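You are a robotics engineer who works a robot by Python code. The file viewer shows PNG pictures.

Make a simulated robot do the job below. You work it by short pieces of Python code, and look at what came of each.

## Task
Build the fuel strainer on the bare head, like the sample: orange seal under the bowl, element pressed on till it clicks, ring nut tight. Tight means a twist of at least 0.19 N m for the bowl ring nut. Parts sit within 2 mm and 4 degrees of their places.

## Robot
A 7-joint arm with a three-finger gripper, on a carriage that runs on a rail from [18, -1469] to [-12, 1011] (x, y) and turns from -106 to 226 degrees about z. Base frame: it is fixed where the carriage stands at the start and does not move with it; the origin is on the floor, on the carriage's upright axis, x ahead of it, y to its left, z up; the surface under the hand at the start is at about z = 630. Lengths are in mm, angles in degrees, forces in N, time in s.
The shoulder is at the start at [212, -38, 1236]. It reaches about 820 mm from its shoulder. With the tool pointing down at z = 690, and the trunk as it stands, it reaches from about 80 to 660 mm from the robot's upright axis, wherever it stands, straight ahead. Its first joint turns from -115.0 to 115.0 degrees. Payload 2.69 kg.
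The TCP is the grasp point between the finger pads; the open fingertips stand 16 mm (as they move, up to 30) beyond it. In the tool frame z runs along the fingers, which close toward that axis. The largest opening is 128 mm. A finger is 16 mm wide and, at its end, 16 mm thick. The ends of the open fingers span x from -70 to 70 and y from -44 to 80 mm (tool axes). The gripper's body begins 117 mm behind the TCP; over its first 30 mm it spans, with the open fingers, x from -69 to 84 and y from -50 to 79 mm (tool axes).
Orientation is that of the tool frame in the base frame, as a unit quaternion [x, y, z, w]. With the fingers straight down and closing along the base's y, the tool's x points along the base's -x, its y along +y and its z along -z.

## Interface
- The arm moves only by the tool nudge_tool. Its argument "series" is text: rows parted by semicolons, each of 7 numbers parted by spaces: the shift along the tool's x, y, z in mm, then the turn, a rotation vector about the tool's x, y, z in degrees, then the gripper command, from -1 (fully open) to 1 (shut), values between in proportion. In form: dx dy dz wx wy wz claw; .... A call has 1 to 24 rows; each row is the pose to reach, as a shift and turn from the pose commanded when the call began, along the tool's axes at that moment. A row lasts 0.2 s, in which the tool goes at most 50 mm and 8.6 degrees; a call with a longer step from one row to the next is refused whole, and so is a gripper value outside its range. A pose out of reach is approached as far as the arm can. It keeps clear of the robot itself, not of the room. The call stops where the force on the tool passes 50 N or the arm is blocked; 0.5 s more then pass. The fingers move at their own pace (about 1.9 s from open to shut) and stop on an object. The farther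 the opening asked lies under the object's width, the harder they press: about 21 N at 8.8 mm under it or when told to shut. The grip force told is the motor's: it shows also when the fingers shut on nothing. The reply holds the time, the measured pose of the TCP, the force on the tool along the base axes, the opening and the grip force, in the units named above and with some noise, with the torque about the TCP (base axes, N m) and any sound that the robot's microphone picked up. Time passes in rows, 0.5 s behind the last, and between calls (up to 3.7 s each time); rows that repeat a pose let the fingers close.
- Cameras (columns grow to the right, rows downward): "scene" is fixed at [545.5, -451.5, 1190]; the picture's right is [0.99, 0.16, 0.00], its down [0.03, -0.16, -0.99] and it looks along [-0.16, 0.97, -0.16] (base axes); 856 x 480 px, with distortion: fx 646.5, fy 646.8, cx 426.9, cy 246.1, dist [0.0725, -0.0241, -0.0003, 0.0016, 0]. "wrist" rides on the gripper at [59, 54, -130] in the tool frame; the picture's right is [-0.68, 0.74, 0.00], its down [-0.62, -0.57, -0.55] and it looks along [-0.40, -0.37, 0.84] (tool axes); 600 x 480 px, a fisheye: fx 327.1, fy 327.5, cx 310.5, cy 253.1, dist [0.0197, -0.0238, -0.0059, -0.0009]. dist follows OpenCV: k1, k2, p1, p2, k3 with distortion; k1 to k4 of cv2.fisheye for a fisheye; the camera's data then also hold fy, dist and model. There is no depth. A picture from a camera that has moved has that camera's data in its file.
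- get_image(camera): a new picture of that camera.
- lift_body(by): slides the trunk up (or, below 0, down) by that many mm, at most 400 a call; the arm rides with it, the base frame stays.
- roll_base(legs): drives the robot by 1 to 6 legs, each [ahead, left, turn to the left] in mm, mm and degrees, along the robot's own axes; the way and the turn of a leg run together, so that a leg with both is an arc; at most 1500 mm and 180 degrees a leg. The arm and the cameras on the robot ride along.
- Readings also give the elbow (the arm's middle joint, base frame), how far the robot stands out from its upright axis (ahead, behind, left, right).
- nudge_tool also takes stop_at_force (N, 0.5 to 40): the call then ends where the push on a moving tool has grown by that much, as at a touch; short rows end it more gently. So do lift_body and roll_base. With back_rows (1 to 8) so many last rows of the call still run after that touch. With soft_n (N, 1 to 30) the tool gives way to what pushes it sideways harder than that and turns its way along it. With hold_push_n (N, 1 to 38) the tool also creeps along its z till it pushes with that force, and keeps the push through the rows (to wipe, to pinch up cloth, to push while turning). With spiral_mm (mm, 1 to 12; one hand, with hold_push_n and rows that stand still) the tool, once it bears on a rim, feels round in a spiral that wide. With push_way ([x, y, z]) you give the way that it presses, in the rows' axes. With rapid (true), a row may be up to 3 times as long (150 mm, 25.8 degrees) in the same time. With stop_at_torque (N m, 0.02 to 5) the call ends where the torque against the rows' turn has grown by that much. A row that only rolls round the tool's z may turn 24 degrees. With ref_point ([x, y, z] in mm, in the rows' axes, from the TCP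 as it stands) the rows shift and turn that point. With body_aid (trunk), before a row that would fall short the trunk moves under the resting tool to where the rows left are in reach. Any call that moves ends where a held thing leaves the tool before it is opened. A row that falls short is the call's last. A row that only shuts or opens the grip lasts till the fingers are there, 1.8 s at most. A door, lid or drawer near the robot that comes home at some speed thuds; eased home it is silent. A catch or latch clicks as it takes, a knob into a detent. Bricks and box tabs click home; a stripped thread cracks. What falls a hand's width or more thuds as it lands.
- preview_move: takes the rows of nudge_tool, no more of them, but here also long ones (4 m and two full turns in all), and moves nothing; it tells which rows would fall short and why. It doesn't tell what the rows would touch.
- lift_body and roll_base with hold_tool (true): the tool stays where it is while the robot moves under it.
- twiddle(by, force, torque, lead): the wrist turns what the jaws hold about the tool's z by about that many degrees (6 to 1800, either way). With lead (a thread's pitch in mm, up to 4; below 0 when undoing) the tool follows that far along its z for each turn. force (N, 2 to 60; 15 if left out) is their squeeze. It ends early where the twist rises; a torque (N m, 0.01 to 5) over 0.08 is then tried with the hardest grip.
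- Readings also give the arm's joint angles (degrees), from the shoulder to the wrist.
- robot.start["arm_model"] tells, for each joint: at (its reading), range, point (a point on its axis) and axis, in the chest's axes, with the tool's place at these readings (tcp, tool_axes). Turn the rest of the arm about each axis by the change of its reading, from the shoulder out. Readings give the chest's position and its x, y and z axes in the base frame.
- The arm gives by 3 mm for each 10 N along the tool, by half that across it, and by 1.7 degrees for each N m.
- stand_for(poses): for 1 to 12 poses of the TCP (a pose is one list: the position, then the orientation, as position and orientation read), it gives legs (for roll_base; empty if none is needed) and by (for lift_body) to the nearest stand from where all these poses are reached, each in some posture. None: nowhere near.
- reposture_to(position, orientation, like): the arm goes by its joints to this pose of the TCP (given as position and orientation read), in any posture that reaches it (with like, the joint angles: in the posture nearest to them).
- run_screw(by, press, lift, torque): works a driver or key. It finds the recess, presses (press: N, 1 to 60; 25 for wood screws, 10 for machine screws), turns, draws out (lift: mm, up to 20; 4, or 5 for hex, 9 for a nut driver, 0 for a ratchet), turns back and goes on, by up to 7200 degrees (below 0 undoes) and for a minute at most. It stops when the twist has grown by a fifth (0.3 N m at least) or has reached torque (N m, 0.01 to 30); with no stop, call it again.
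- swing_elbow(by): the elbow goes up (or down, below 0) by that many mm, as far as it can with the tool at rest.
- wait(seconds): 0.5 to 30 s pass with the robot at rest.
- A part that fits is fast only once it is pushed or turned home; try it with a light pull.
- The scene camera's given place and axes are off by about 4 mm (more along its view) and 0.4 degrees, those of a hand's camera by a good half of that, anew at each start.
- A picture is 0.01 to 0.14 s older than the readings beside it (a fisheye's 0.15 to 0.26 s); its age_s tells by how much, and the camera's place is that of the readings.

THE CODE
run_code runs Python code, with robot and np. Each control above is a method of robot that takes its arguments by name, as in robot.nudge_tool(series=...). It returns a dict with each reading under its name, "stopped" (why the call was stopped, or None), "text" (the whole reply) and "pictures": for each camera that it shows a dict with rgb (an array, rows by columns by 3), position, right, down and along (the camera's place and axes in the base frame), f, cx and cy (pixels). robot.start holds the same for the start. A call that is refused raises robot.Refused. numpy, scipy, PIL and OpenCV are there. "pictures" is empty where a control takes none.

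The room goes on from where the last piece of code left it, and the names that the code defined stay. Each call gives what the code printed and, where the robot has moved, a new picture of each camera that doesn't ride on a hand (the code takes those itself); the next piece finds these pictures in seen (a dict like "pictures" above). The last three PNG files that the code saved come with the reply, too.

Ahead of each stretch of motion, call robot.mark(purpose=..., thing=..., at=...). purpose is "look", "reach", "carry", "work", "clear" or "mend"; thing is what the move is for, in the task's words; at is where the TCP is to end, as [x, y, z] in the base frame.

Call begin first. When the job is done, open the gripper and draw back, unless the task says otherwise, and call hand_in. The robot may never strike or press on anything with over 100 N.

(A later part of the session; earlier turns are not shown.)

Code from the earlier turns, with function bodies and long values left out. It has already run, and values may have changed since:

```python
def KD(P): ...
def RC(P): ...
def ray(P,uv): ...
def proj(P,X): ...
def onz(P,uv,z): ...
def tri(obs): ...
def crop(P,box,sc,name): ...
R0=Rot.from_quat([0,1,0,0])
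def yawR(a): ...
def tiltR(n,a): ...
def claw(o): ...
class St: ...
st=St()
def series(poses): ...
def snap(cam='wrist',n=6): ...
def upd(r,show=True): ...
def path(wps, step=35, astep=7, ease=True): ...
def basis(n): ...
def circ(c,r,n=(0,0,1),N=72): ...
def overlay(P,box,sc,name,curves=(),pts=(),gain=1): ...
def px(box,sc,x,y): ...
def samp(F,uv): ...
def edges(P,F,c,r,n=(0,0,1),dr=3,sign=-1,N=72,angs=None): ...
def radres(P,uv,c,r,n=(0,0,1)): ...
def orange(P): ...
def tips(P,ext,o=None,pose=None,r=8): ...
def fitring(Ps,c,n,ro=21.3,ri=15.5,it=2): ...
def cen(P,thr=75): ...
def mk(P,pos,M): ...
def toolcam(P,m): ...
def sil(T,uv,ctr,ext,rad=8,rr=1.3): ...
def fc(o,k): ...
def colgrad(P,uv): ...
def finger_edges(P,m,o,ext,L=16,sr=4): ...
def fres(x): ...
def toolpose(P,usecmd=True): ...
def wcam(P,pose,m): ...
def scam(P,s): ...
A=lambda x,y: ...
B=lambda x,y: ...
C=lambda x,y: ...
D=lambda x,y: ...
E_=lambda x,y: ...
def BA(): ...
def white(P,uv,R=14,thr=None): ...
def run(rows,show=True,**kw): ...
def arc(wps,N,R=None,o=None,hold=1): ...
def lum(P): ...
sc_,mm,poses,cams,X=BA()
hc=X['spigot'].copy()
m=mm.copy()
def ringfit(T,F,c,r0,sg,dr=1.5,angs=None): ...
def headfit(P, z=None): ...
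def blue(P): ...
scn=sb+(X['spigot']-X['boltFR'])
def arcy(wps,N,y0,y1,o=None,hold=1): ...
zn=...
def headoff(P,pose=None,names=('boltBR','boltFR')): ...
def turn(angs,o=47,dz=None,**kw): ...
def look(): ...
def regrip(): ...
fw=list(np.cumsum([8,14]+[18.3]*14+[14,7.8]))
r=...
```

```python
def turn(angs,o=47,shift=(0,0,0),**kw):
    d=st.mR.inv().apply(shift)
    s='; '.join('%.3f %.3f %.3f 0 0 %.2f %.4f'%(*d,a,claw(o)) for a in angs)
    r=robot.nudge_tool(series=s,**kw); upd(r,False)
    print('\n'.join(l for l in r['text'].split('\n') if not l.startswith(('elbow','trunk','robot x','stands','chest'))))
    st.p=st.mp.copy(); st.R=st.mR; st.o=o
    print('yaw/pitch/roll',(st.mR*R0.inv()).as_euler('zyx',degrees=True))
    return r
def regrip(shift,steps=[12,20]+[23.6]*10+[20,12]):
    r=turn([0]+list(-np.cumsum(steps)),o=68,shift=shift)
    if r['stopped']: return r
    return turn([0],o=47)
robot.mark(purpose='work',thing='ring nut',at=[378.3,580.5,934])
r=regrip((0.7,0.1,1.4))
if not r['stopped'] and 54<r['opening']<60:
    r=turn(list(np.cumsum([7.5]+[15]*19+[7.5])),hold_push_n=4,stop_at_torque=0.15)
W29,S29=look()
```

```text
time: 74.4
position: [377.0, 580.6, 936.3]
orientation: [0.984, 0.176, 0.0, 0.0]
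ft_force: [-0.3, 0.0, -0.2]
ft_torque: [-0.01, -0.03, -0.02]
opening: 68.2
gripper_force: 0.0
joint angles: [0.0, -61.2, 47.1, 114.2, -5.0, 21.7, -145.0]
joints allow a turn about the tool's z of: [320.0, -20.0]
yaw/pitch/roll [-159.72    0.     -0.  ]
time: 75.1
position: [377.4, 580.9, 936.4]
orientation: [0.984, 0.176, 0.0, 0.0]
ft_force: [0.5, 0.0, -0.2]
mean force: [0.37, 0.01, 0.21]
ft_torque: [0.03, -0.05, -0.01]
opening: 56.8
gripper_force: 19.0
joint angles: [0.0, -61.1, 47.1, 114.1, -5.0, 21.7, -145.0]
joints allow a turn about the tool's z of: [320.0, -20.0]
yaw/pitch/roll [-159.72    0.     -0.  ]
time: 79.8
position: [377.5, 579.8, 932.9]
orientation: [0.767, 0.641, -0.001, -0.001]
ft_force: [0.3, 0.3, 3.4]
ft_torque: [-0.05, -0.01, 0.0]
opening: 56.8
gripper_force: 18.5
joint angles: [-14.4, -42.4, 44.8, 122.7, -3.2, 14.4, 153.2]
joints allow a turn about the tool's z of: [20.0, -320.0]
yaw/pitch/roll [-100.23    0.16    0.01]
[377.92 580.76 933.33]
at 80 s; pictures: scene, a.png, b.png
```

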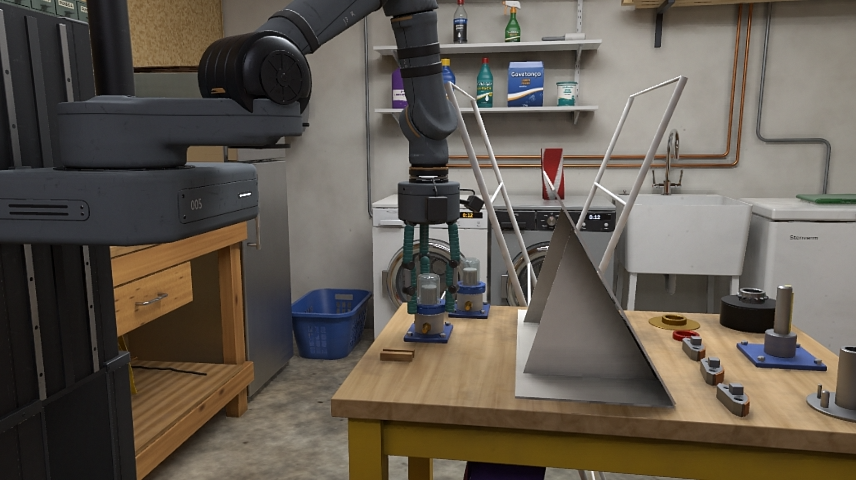

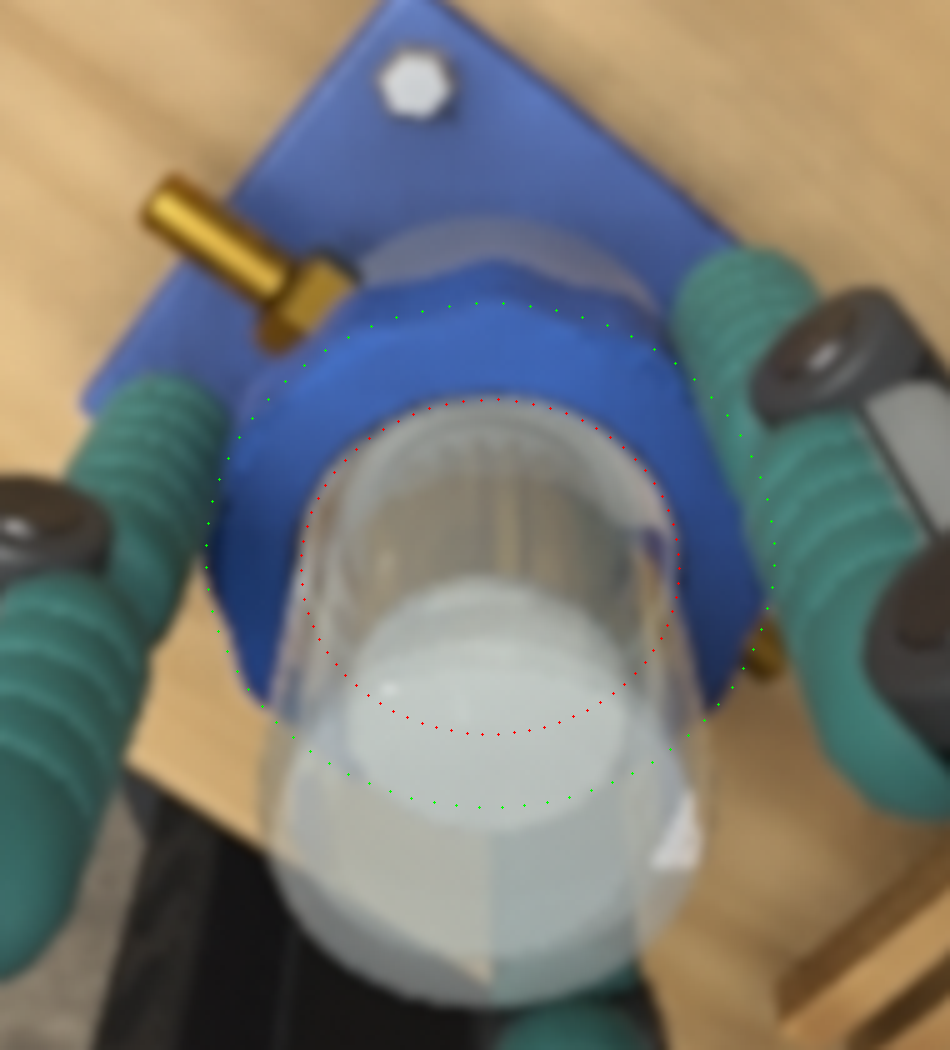

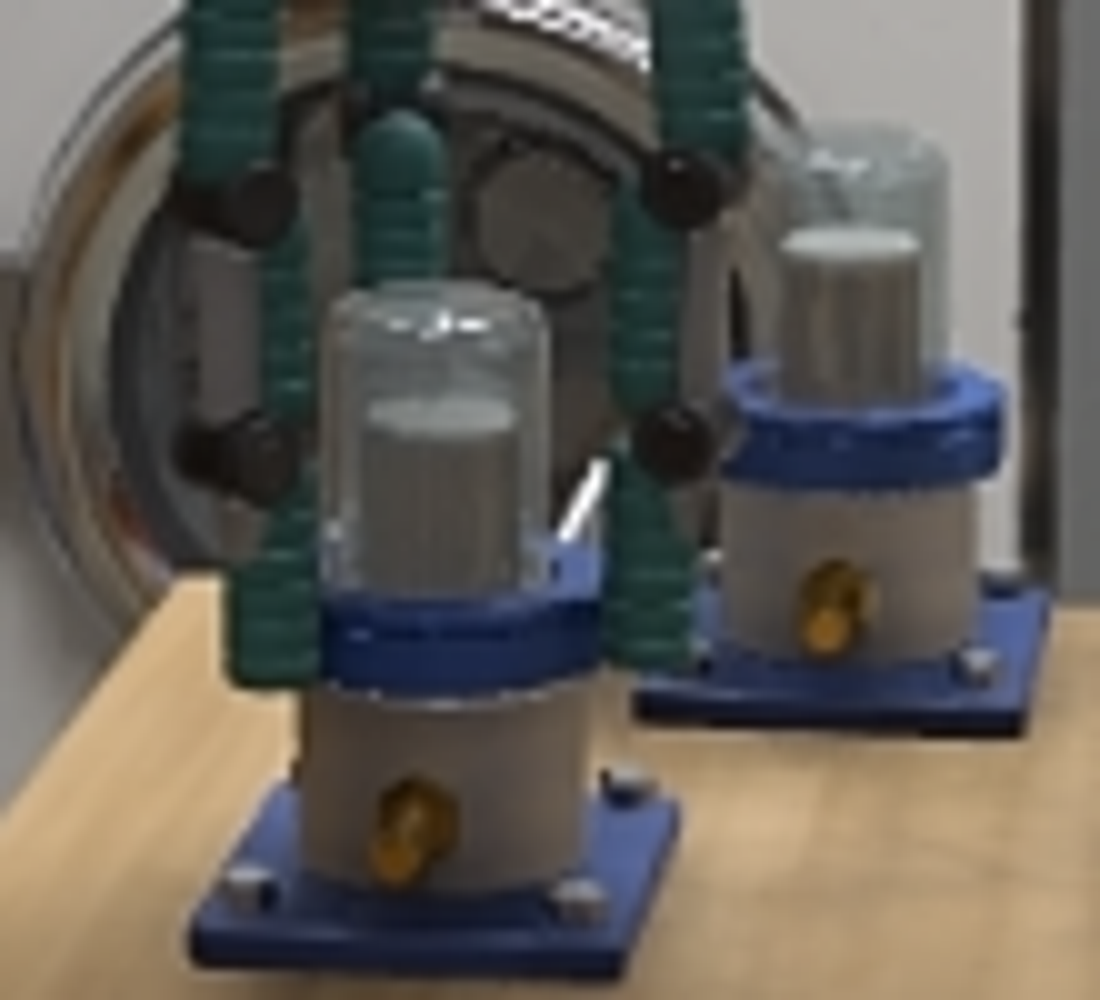

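```python
robot.mark(purpose='work',thing='ring nut',at=[378.3,580.5,932.6])
r=turn([0]+list(-np.cumsum([12,20]+[23.6]*10+[20,12])),o=68,shift=(0,0,1.0))
if not r['stopped']: r=turn([0],o=53)
if not r['stopped'] and 54<r['opening']<60:
    r=turn(list(np.cumsum([6.2]*24)),o=53,hold_push_n=3,stop_at_torque=0.11)
W30,S30=look()
```

```text
time: 83.2
position: [378.0, 580.6, 932.8]
orientation: [0.984, 0.176, 0.0, 0.001]
ft_force: [-0.1, -1.0, 0.1]
ft_torque: [0.0, 0.02, 0.01]
opening: 68.0
gripper_force: 0.1
joint angles: [-1.5, -59.4, 47.2, 115.0, -5.5, 20.6, -144.0]
joints allow a turn about the tool's z of: [320.0, -20.0]
yaw/pitch/roll [-159.72   -0.02   -0.11]
time: 83.7
position: [378.0, 580.9, 933.1]
orientation: [0.984, 0.176, 0.0, 0.001]
ft_force: [0.4, 0.7, 0.2]
mean force: [0.16, 0.11, -0.04]
ft_torque: [-0.05, -0.01, -0.03]
opening: 56.7
gripper_force: 7.0
joint angles: [-1.6, -59.3, 47.2, 115.0, -5.6, 20.8, -144.0]
joints allow a turn about the tool's z of: [320.0, -20.0]
yaw/pitch/roll [-159.72   -0.02   -0.11]
time: 88.9
position: [378.3, 580.8, 932.3]
orientation: [-0.432, 0.902, 0.001, 0.0]
ft_force: [0.0, -0.3, 0.9]
ft_torque: [0.0, 0.04, 0.08]
opening: 56.7
gripper_force: 6.6
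joint angles: [-7.6, -51.5, 46.1, 118.9, -3.6, 17.4, 2.8]
joints allow a turn about the tool's z of: [170.0, -170.0]
yaw/pitch/roll [51.18  0.05  0.1 ]
[378.29 581.24 932.18]
at 89 s; pictures: scene, a.png, b.png
```

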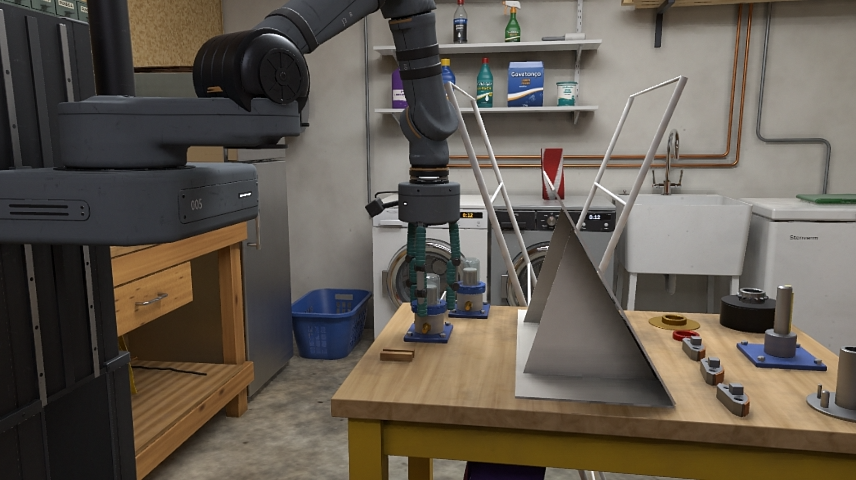

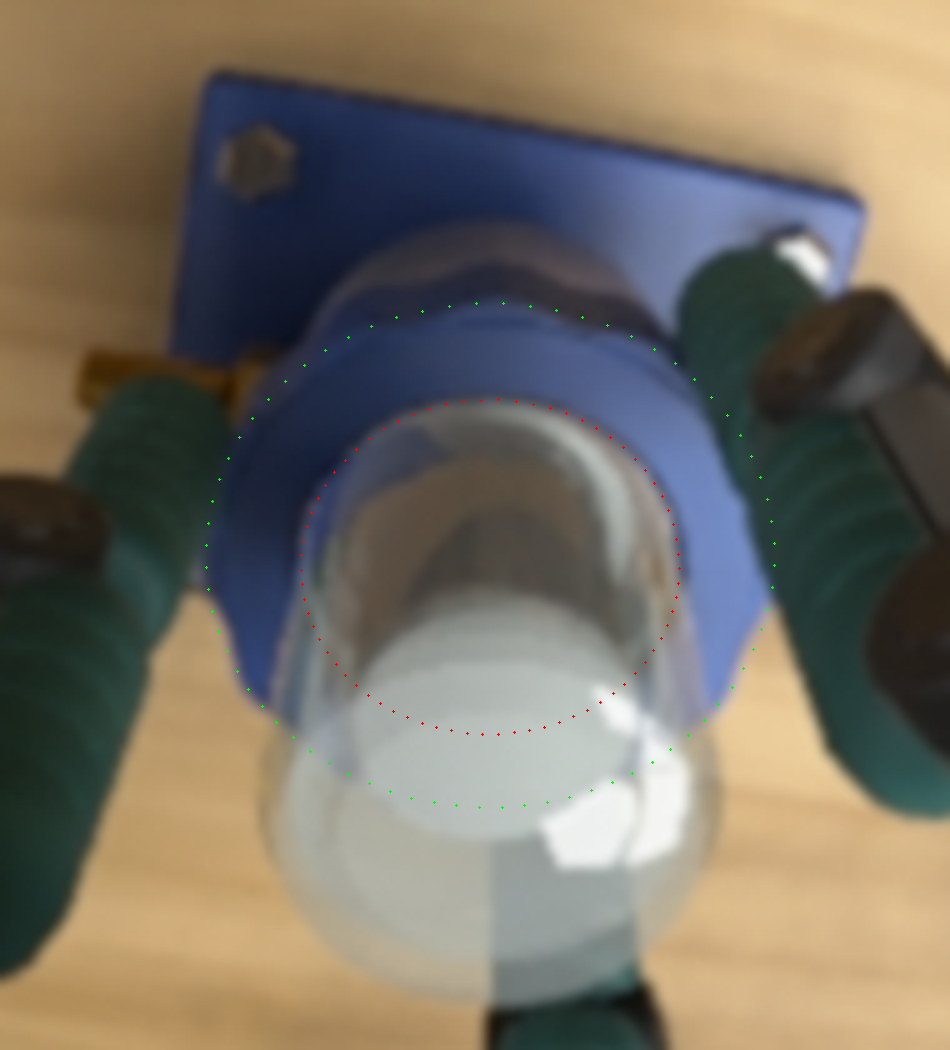

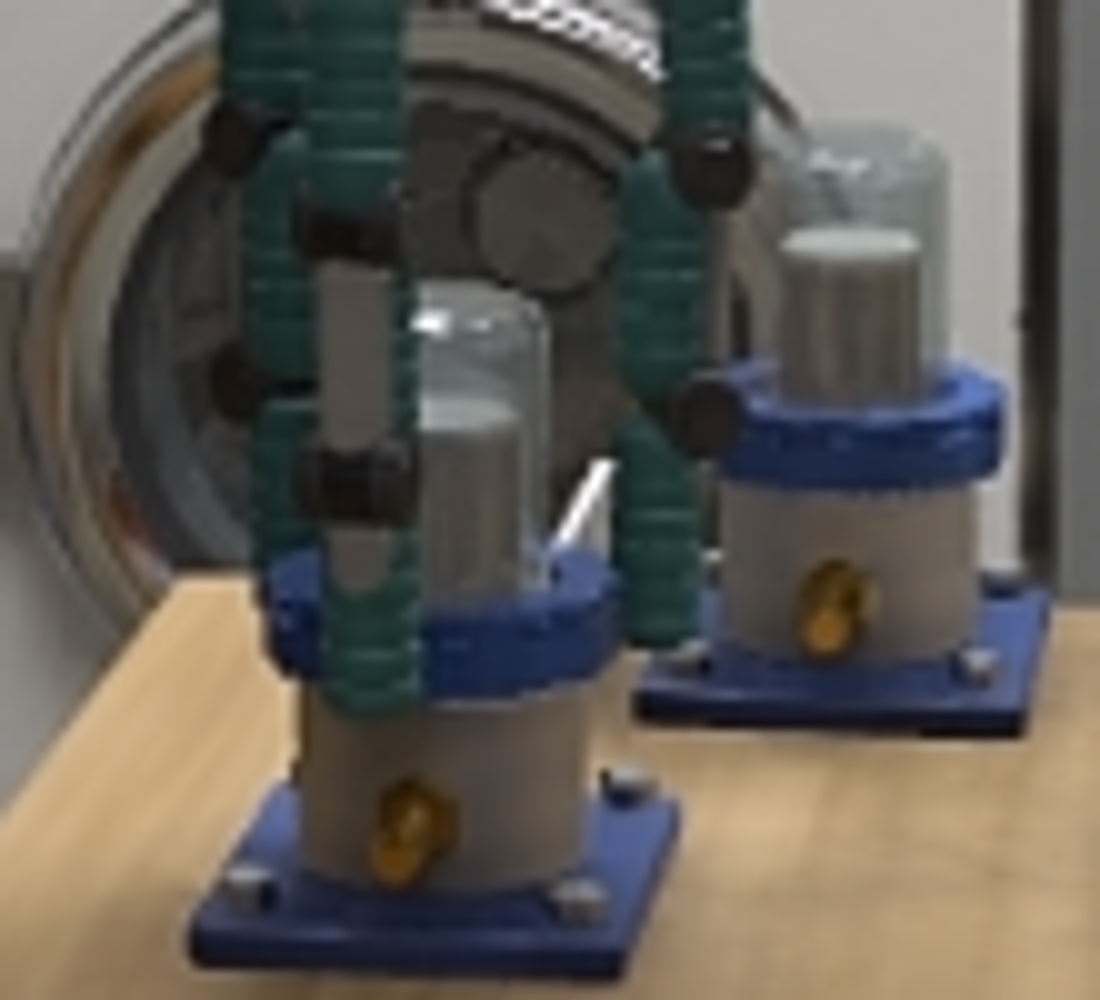

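```python
r=turn(list(np.cumsum([4.5]*24)),o=53,hold_push_n=3,stop_at_torque=0.12)
W31,S31=look()
```

```text
time: 90.2
position: [378.0, 580.1, 931.4]
orientation: [-0.329, 0.944, 0.001, -0.001]
ft_force: [0.0, 0.1, 0.0]
ft_torque: [0.03, -0.01, -0.19]
opening: 56.7
gripper_force: 6.8
joint angles: [-8.3, -50.5, 46.0, 119.4, -3.3, 16.8, 15.4]
joints allow a turn about the tool's z of: [160.0, -190.0]
stopped in row 4: the torque grew by the amount asked; the commanded pose is now the measured one
yaw/pitch/roll [38.43  0.15  0.07]
[378.18 580.47 932.4 ]
at 90 s; pictures: scene, a.png, b.png
```

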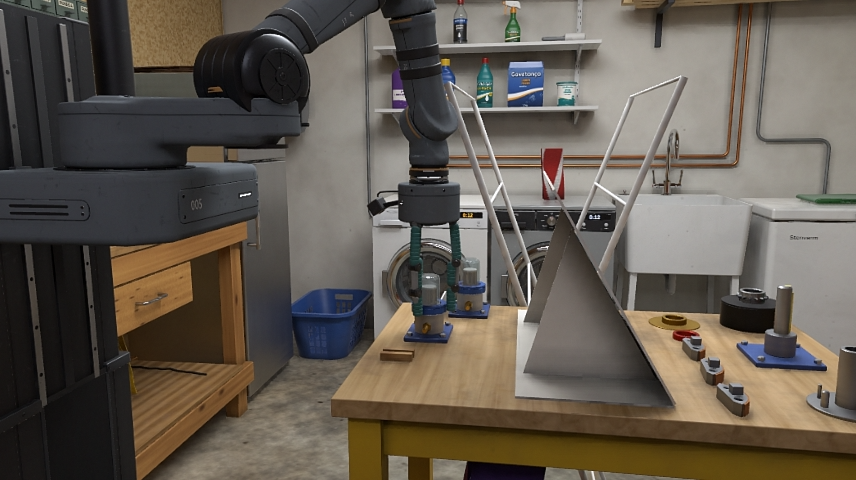

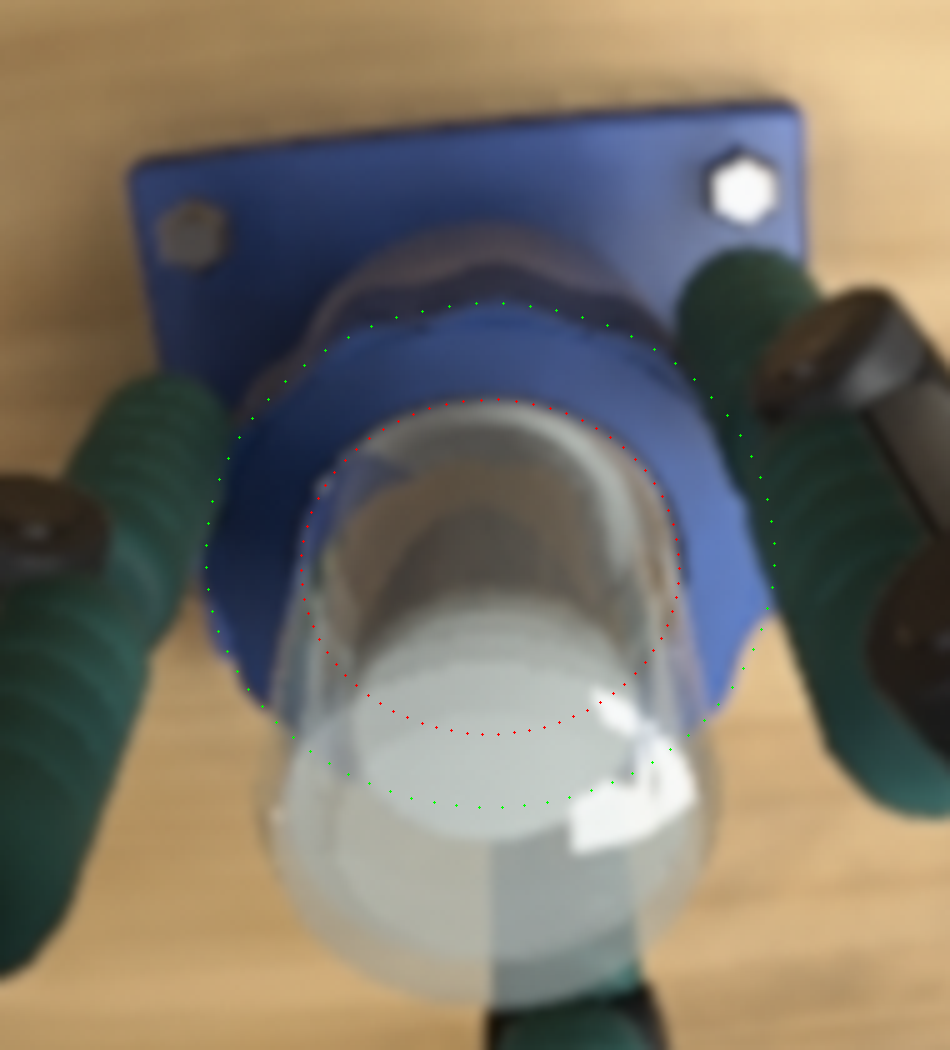

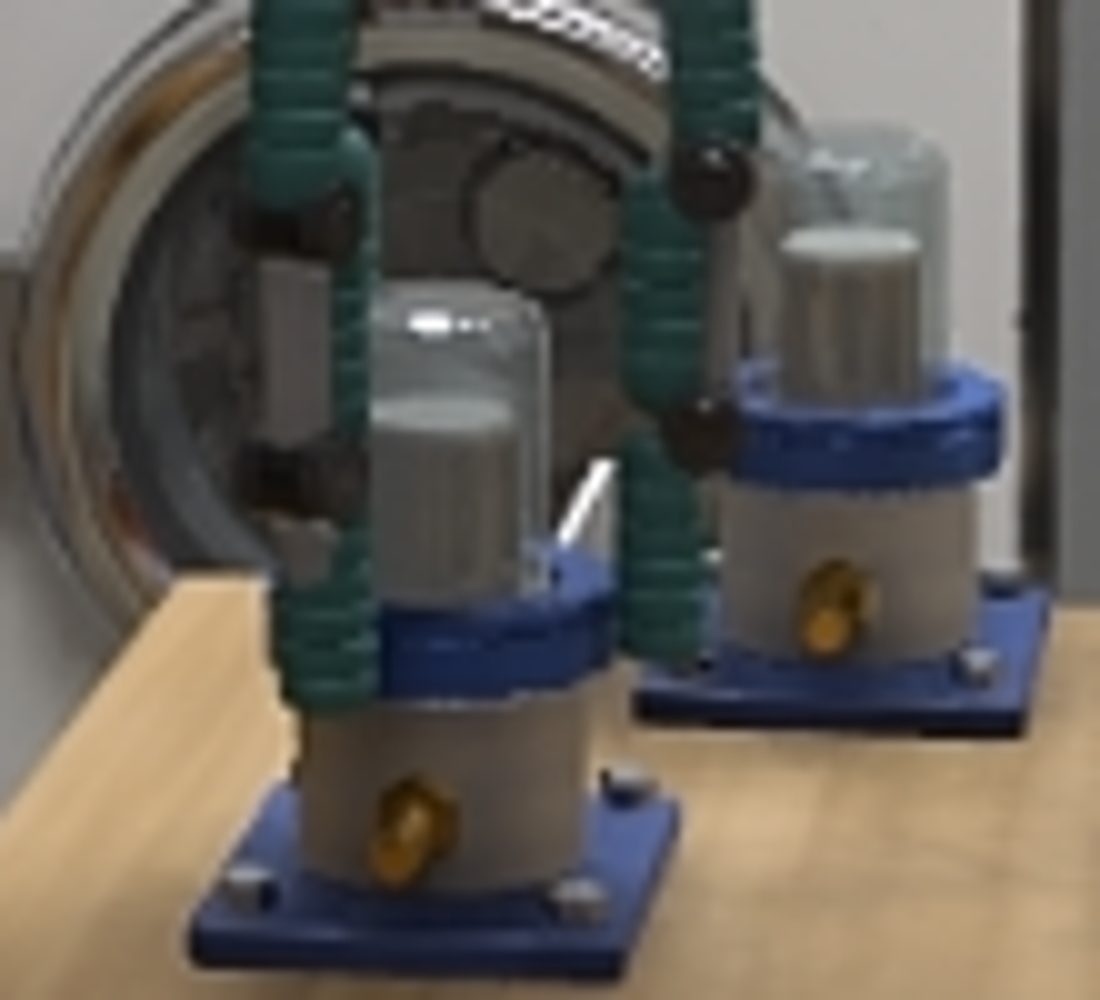

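```python
r=turn([0.5,1.3,2.2,3.1,4.0],o=48)
W32=snap(n=6)
```

```text
time: 91.5
position: [378.0, 580.1, 931.4]
orientation: [-0.303, 0.953, 0.001, -0.001]
ft_force: [0.3, -0.1, 0.2]
ft_torque: [-0.02, 0.03, 0.24]
opening: 56.7
gripper_force: 19.6
joint angles: [-8.5, -50.2, 46.0, 119.6, -3.3, 16.6, 18.5]
joints allow a turn about the tool's z of: [160.0, -190.0]
yaw/pitch/roll [35.28  0.14  0.07]
at 91 s; pictures: scene
```

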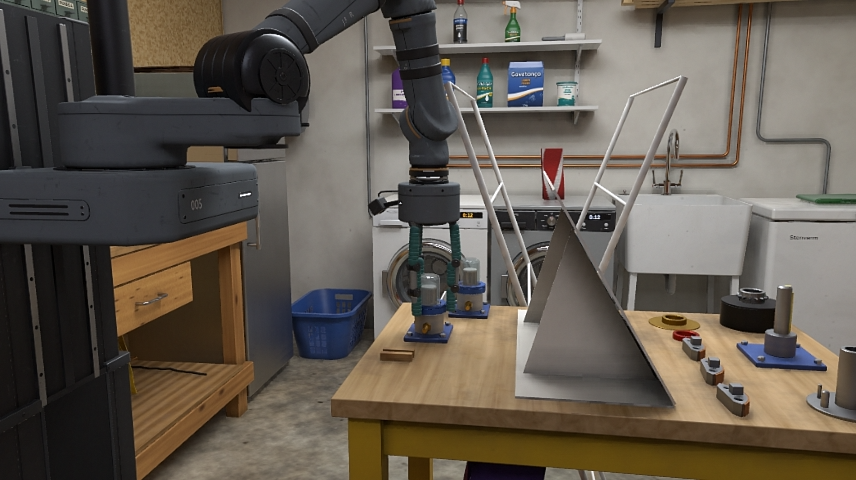

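```python
r=turn([1,2.4,3.8,5.0],o=48)
W33,S33=look()
```

```text
time: 92.5
position: [378.0, 580.1, 931.4]
orientation: [-0.263, 0.965, 0.002, -0.001]
ft_force: [1.2, -0.2, -0.7]
ft_torque: [-0.01, -0.01, 0.31]
opening: 56.7
gripper_force: 19.6
joint angles: [-8.8, -49.8, 45.9, 119.8, -3.3, 16.4, 23.4]
joints allow a turn about the tool's z of: [160.0, -190.0]
yaw/pitch/roll [30.49  0.17  0.19]
[378.38 580.22 932.21]
at 92 s; pictures: scene, a.png, b.png
```

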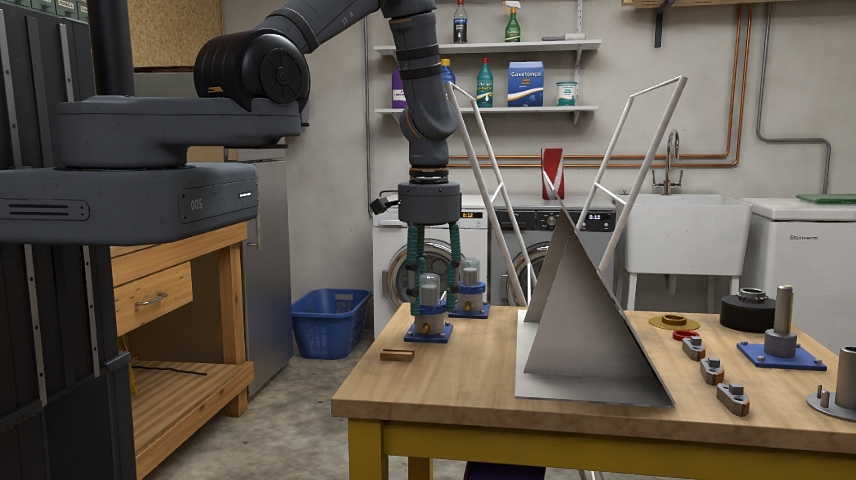

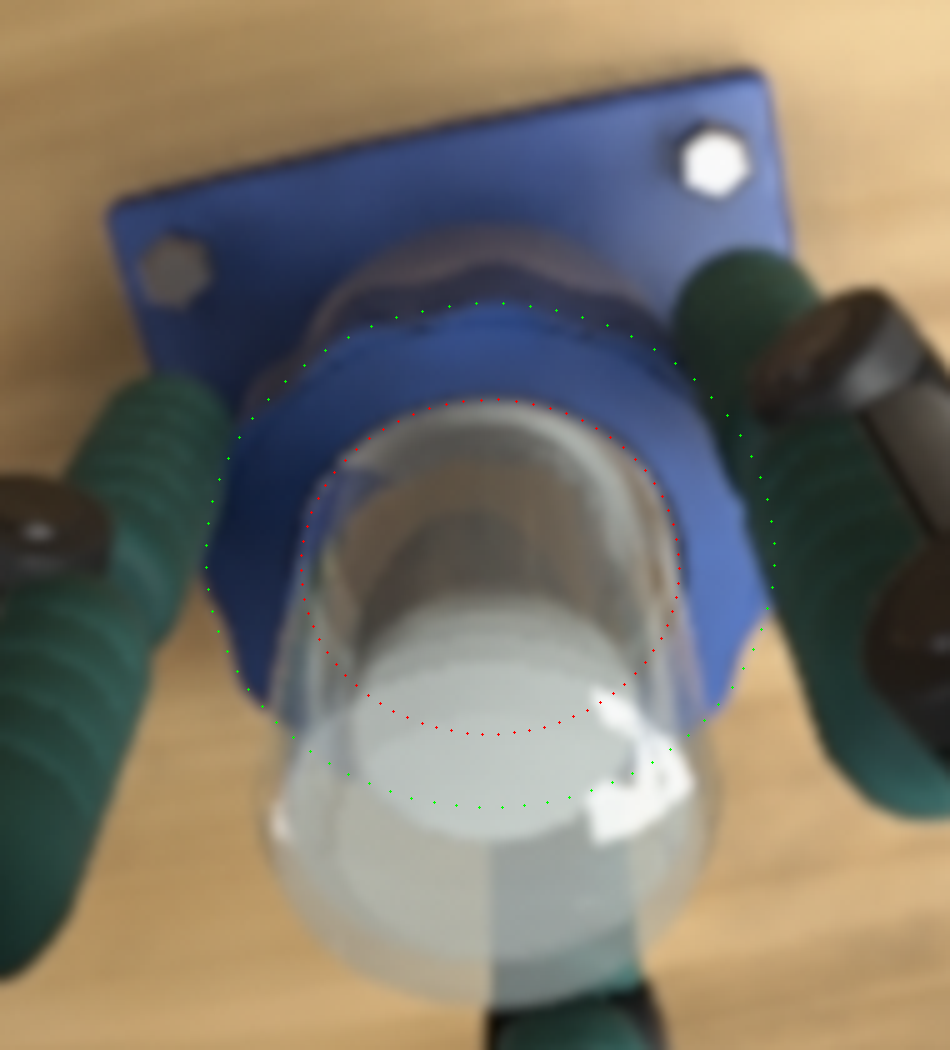

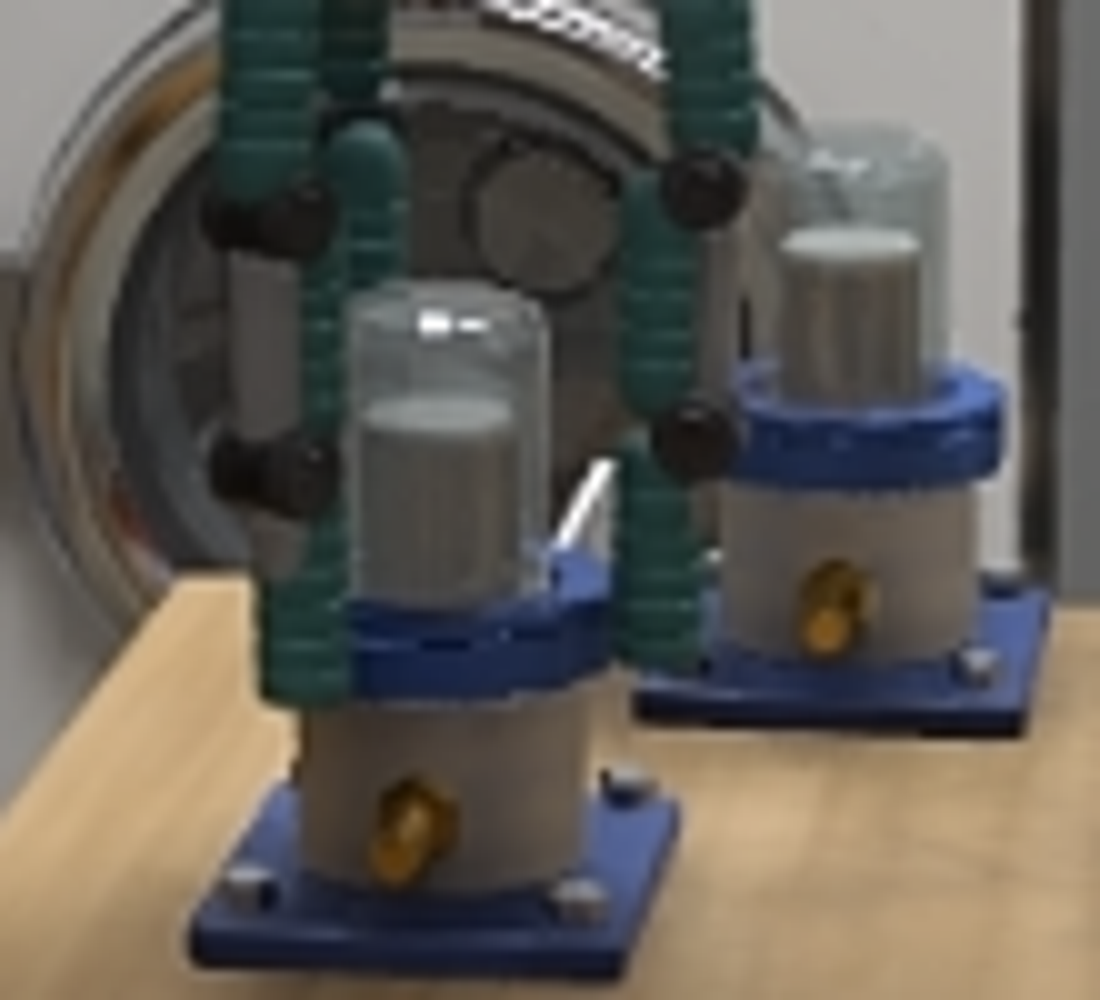

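```python
p=st.p.copy()
robot.mark(purpose='clear',thing='ring nut',at=list(p+[0,0,130]))
r=run([(p,st.R,68)]+arc([p+[0,0,130]],6,o=128,hold=0))
W34=snap(n=8); S34=snap('scene',n=10)
CS=mk(S34,cams['S']['position'],RC(cams['S']))
overlay(CS,(395,250,500,350),11,'a.png',[circ([*scn[:2],915],29.5),circ([*scn[:2],942.3],13),circ([*hc[:2],915],29.5),circ([*hc[:2],942.3],13)])
crop(W34,(0,0,600,480),2,'w.png')
```

```text
time: 94.5
position: [378.0, 579.7, 1062.1]
orientation: [-0.258, 0.966, 0.002, 0.0]
ft_force: [0.2, 0.0, 0.7]
ft_torque: [-0.02, -0.01, 0.02]
opening: 127.9
gripper_force: 0.0
joint angles: [-11.0, -46.8, 23.2, 118.8, -11.0, 43.8, 16.5]
joints allow a turn about the tool's z of: [160.0, -190.0]
cmd [ 378.   580.1 1061.4] meas-cmd [ 0.  -0.4  0.7] rot err [ 0.03 -0.11 -0.58]
at 95 s; pictures: scene, a.png, w.png
```

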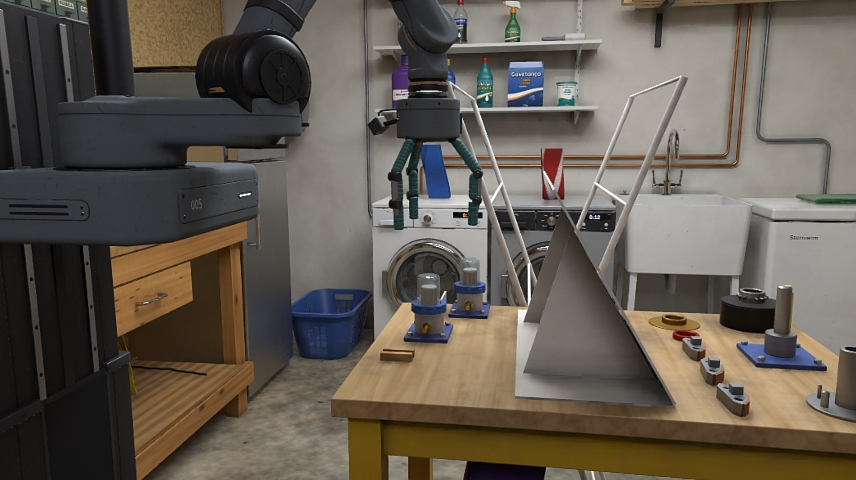

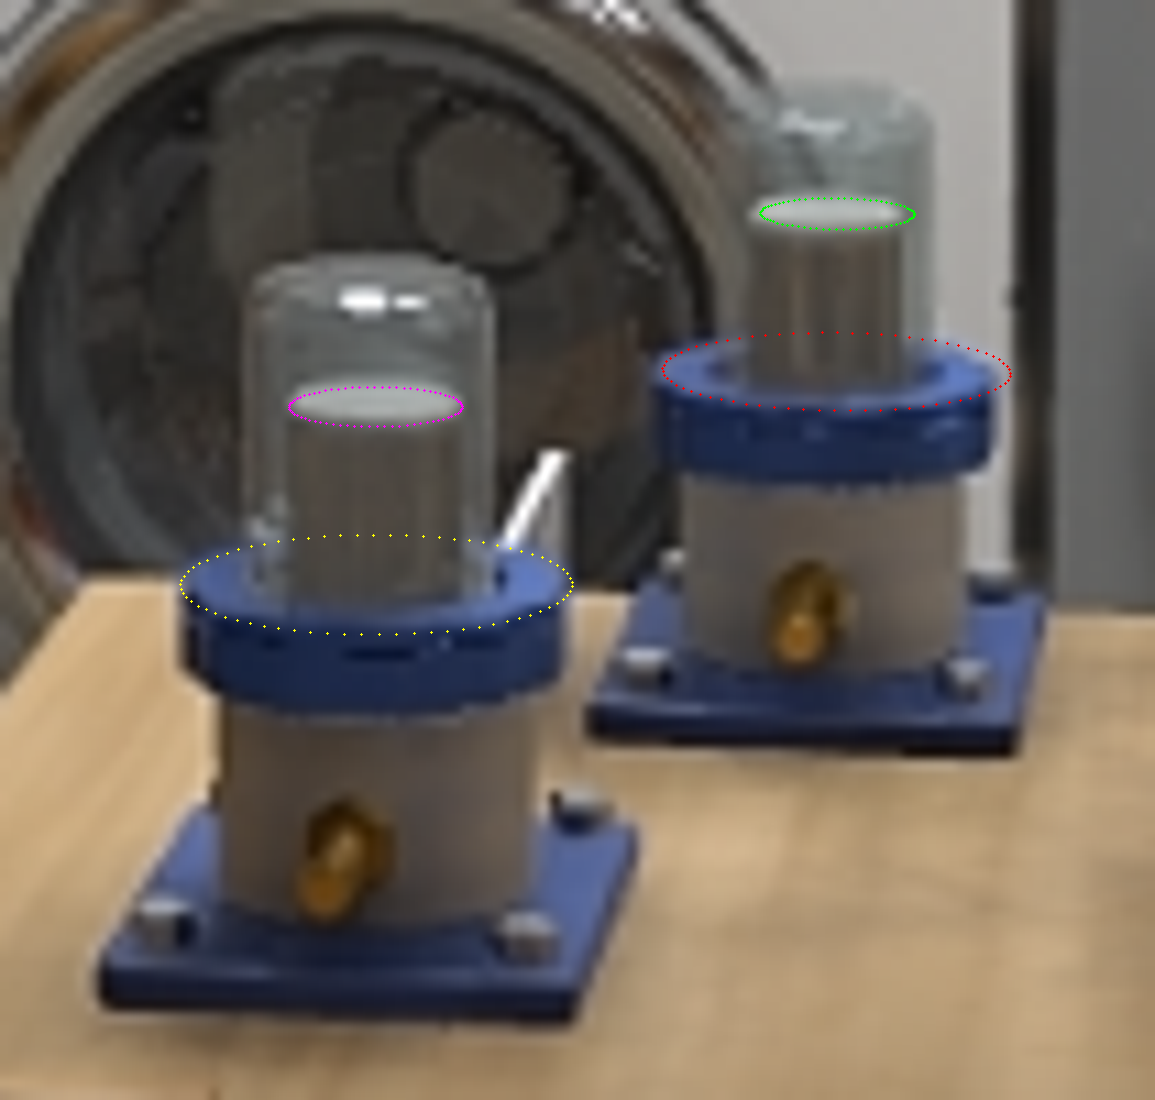

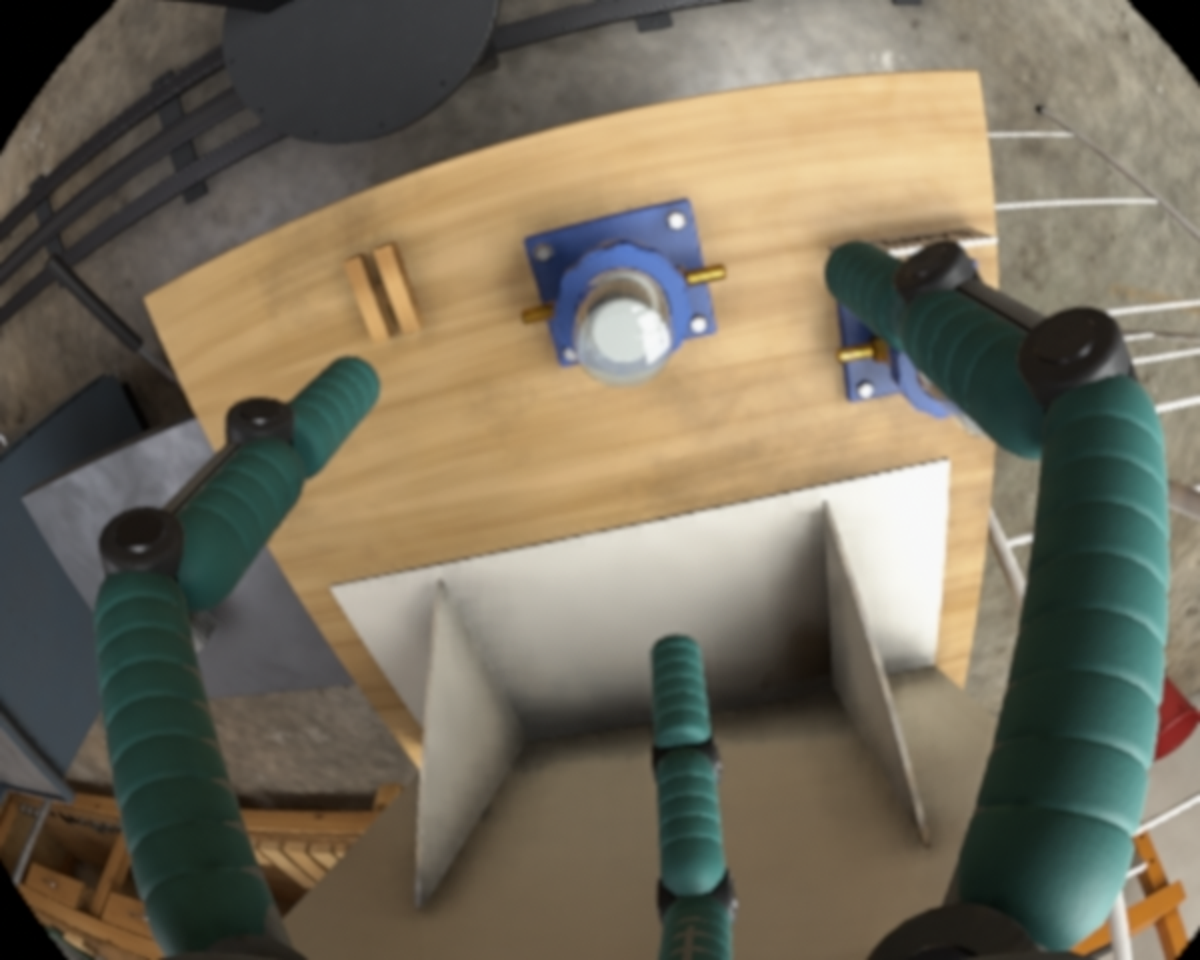

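Request:
hand_in()

```text
Handed in.
```

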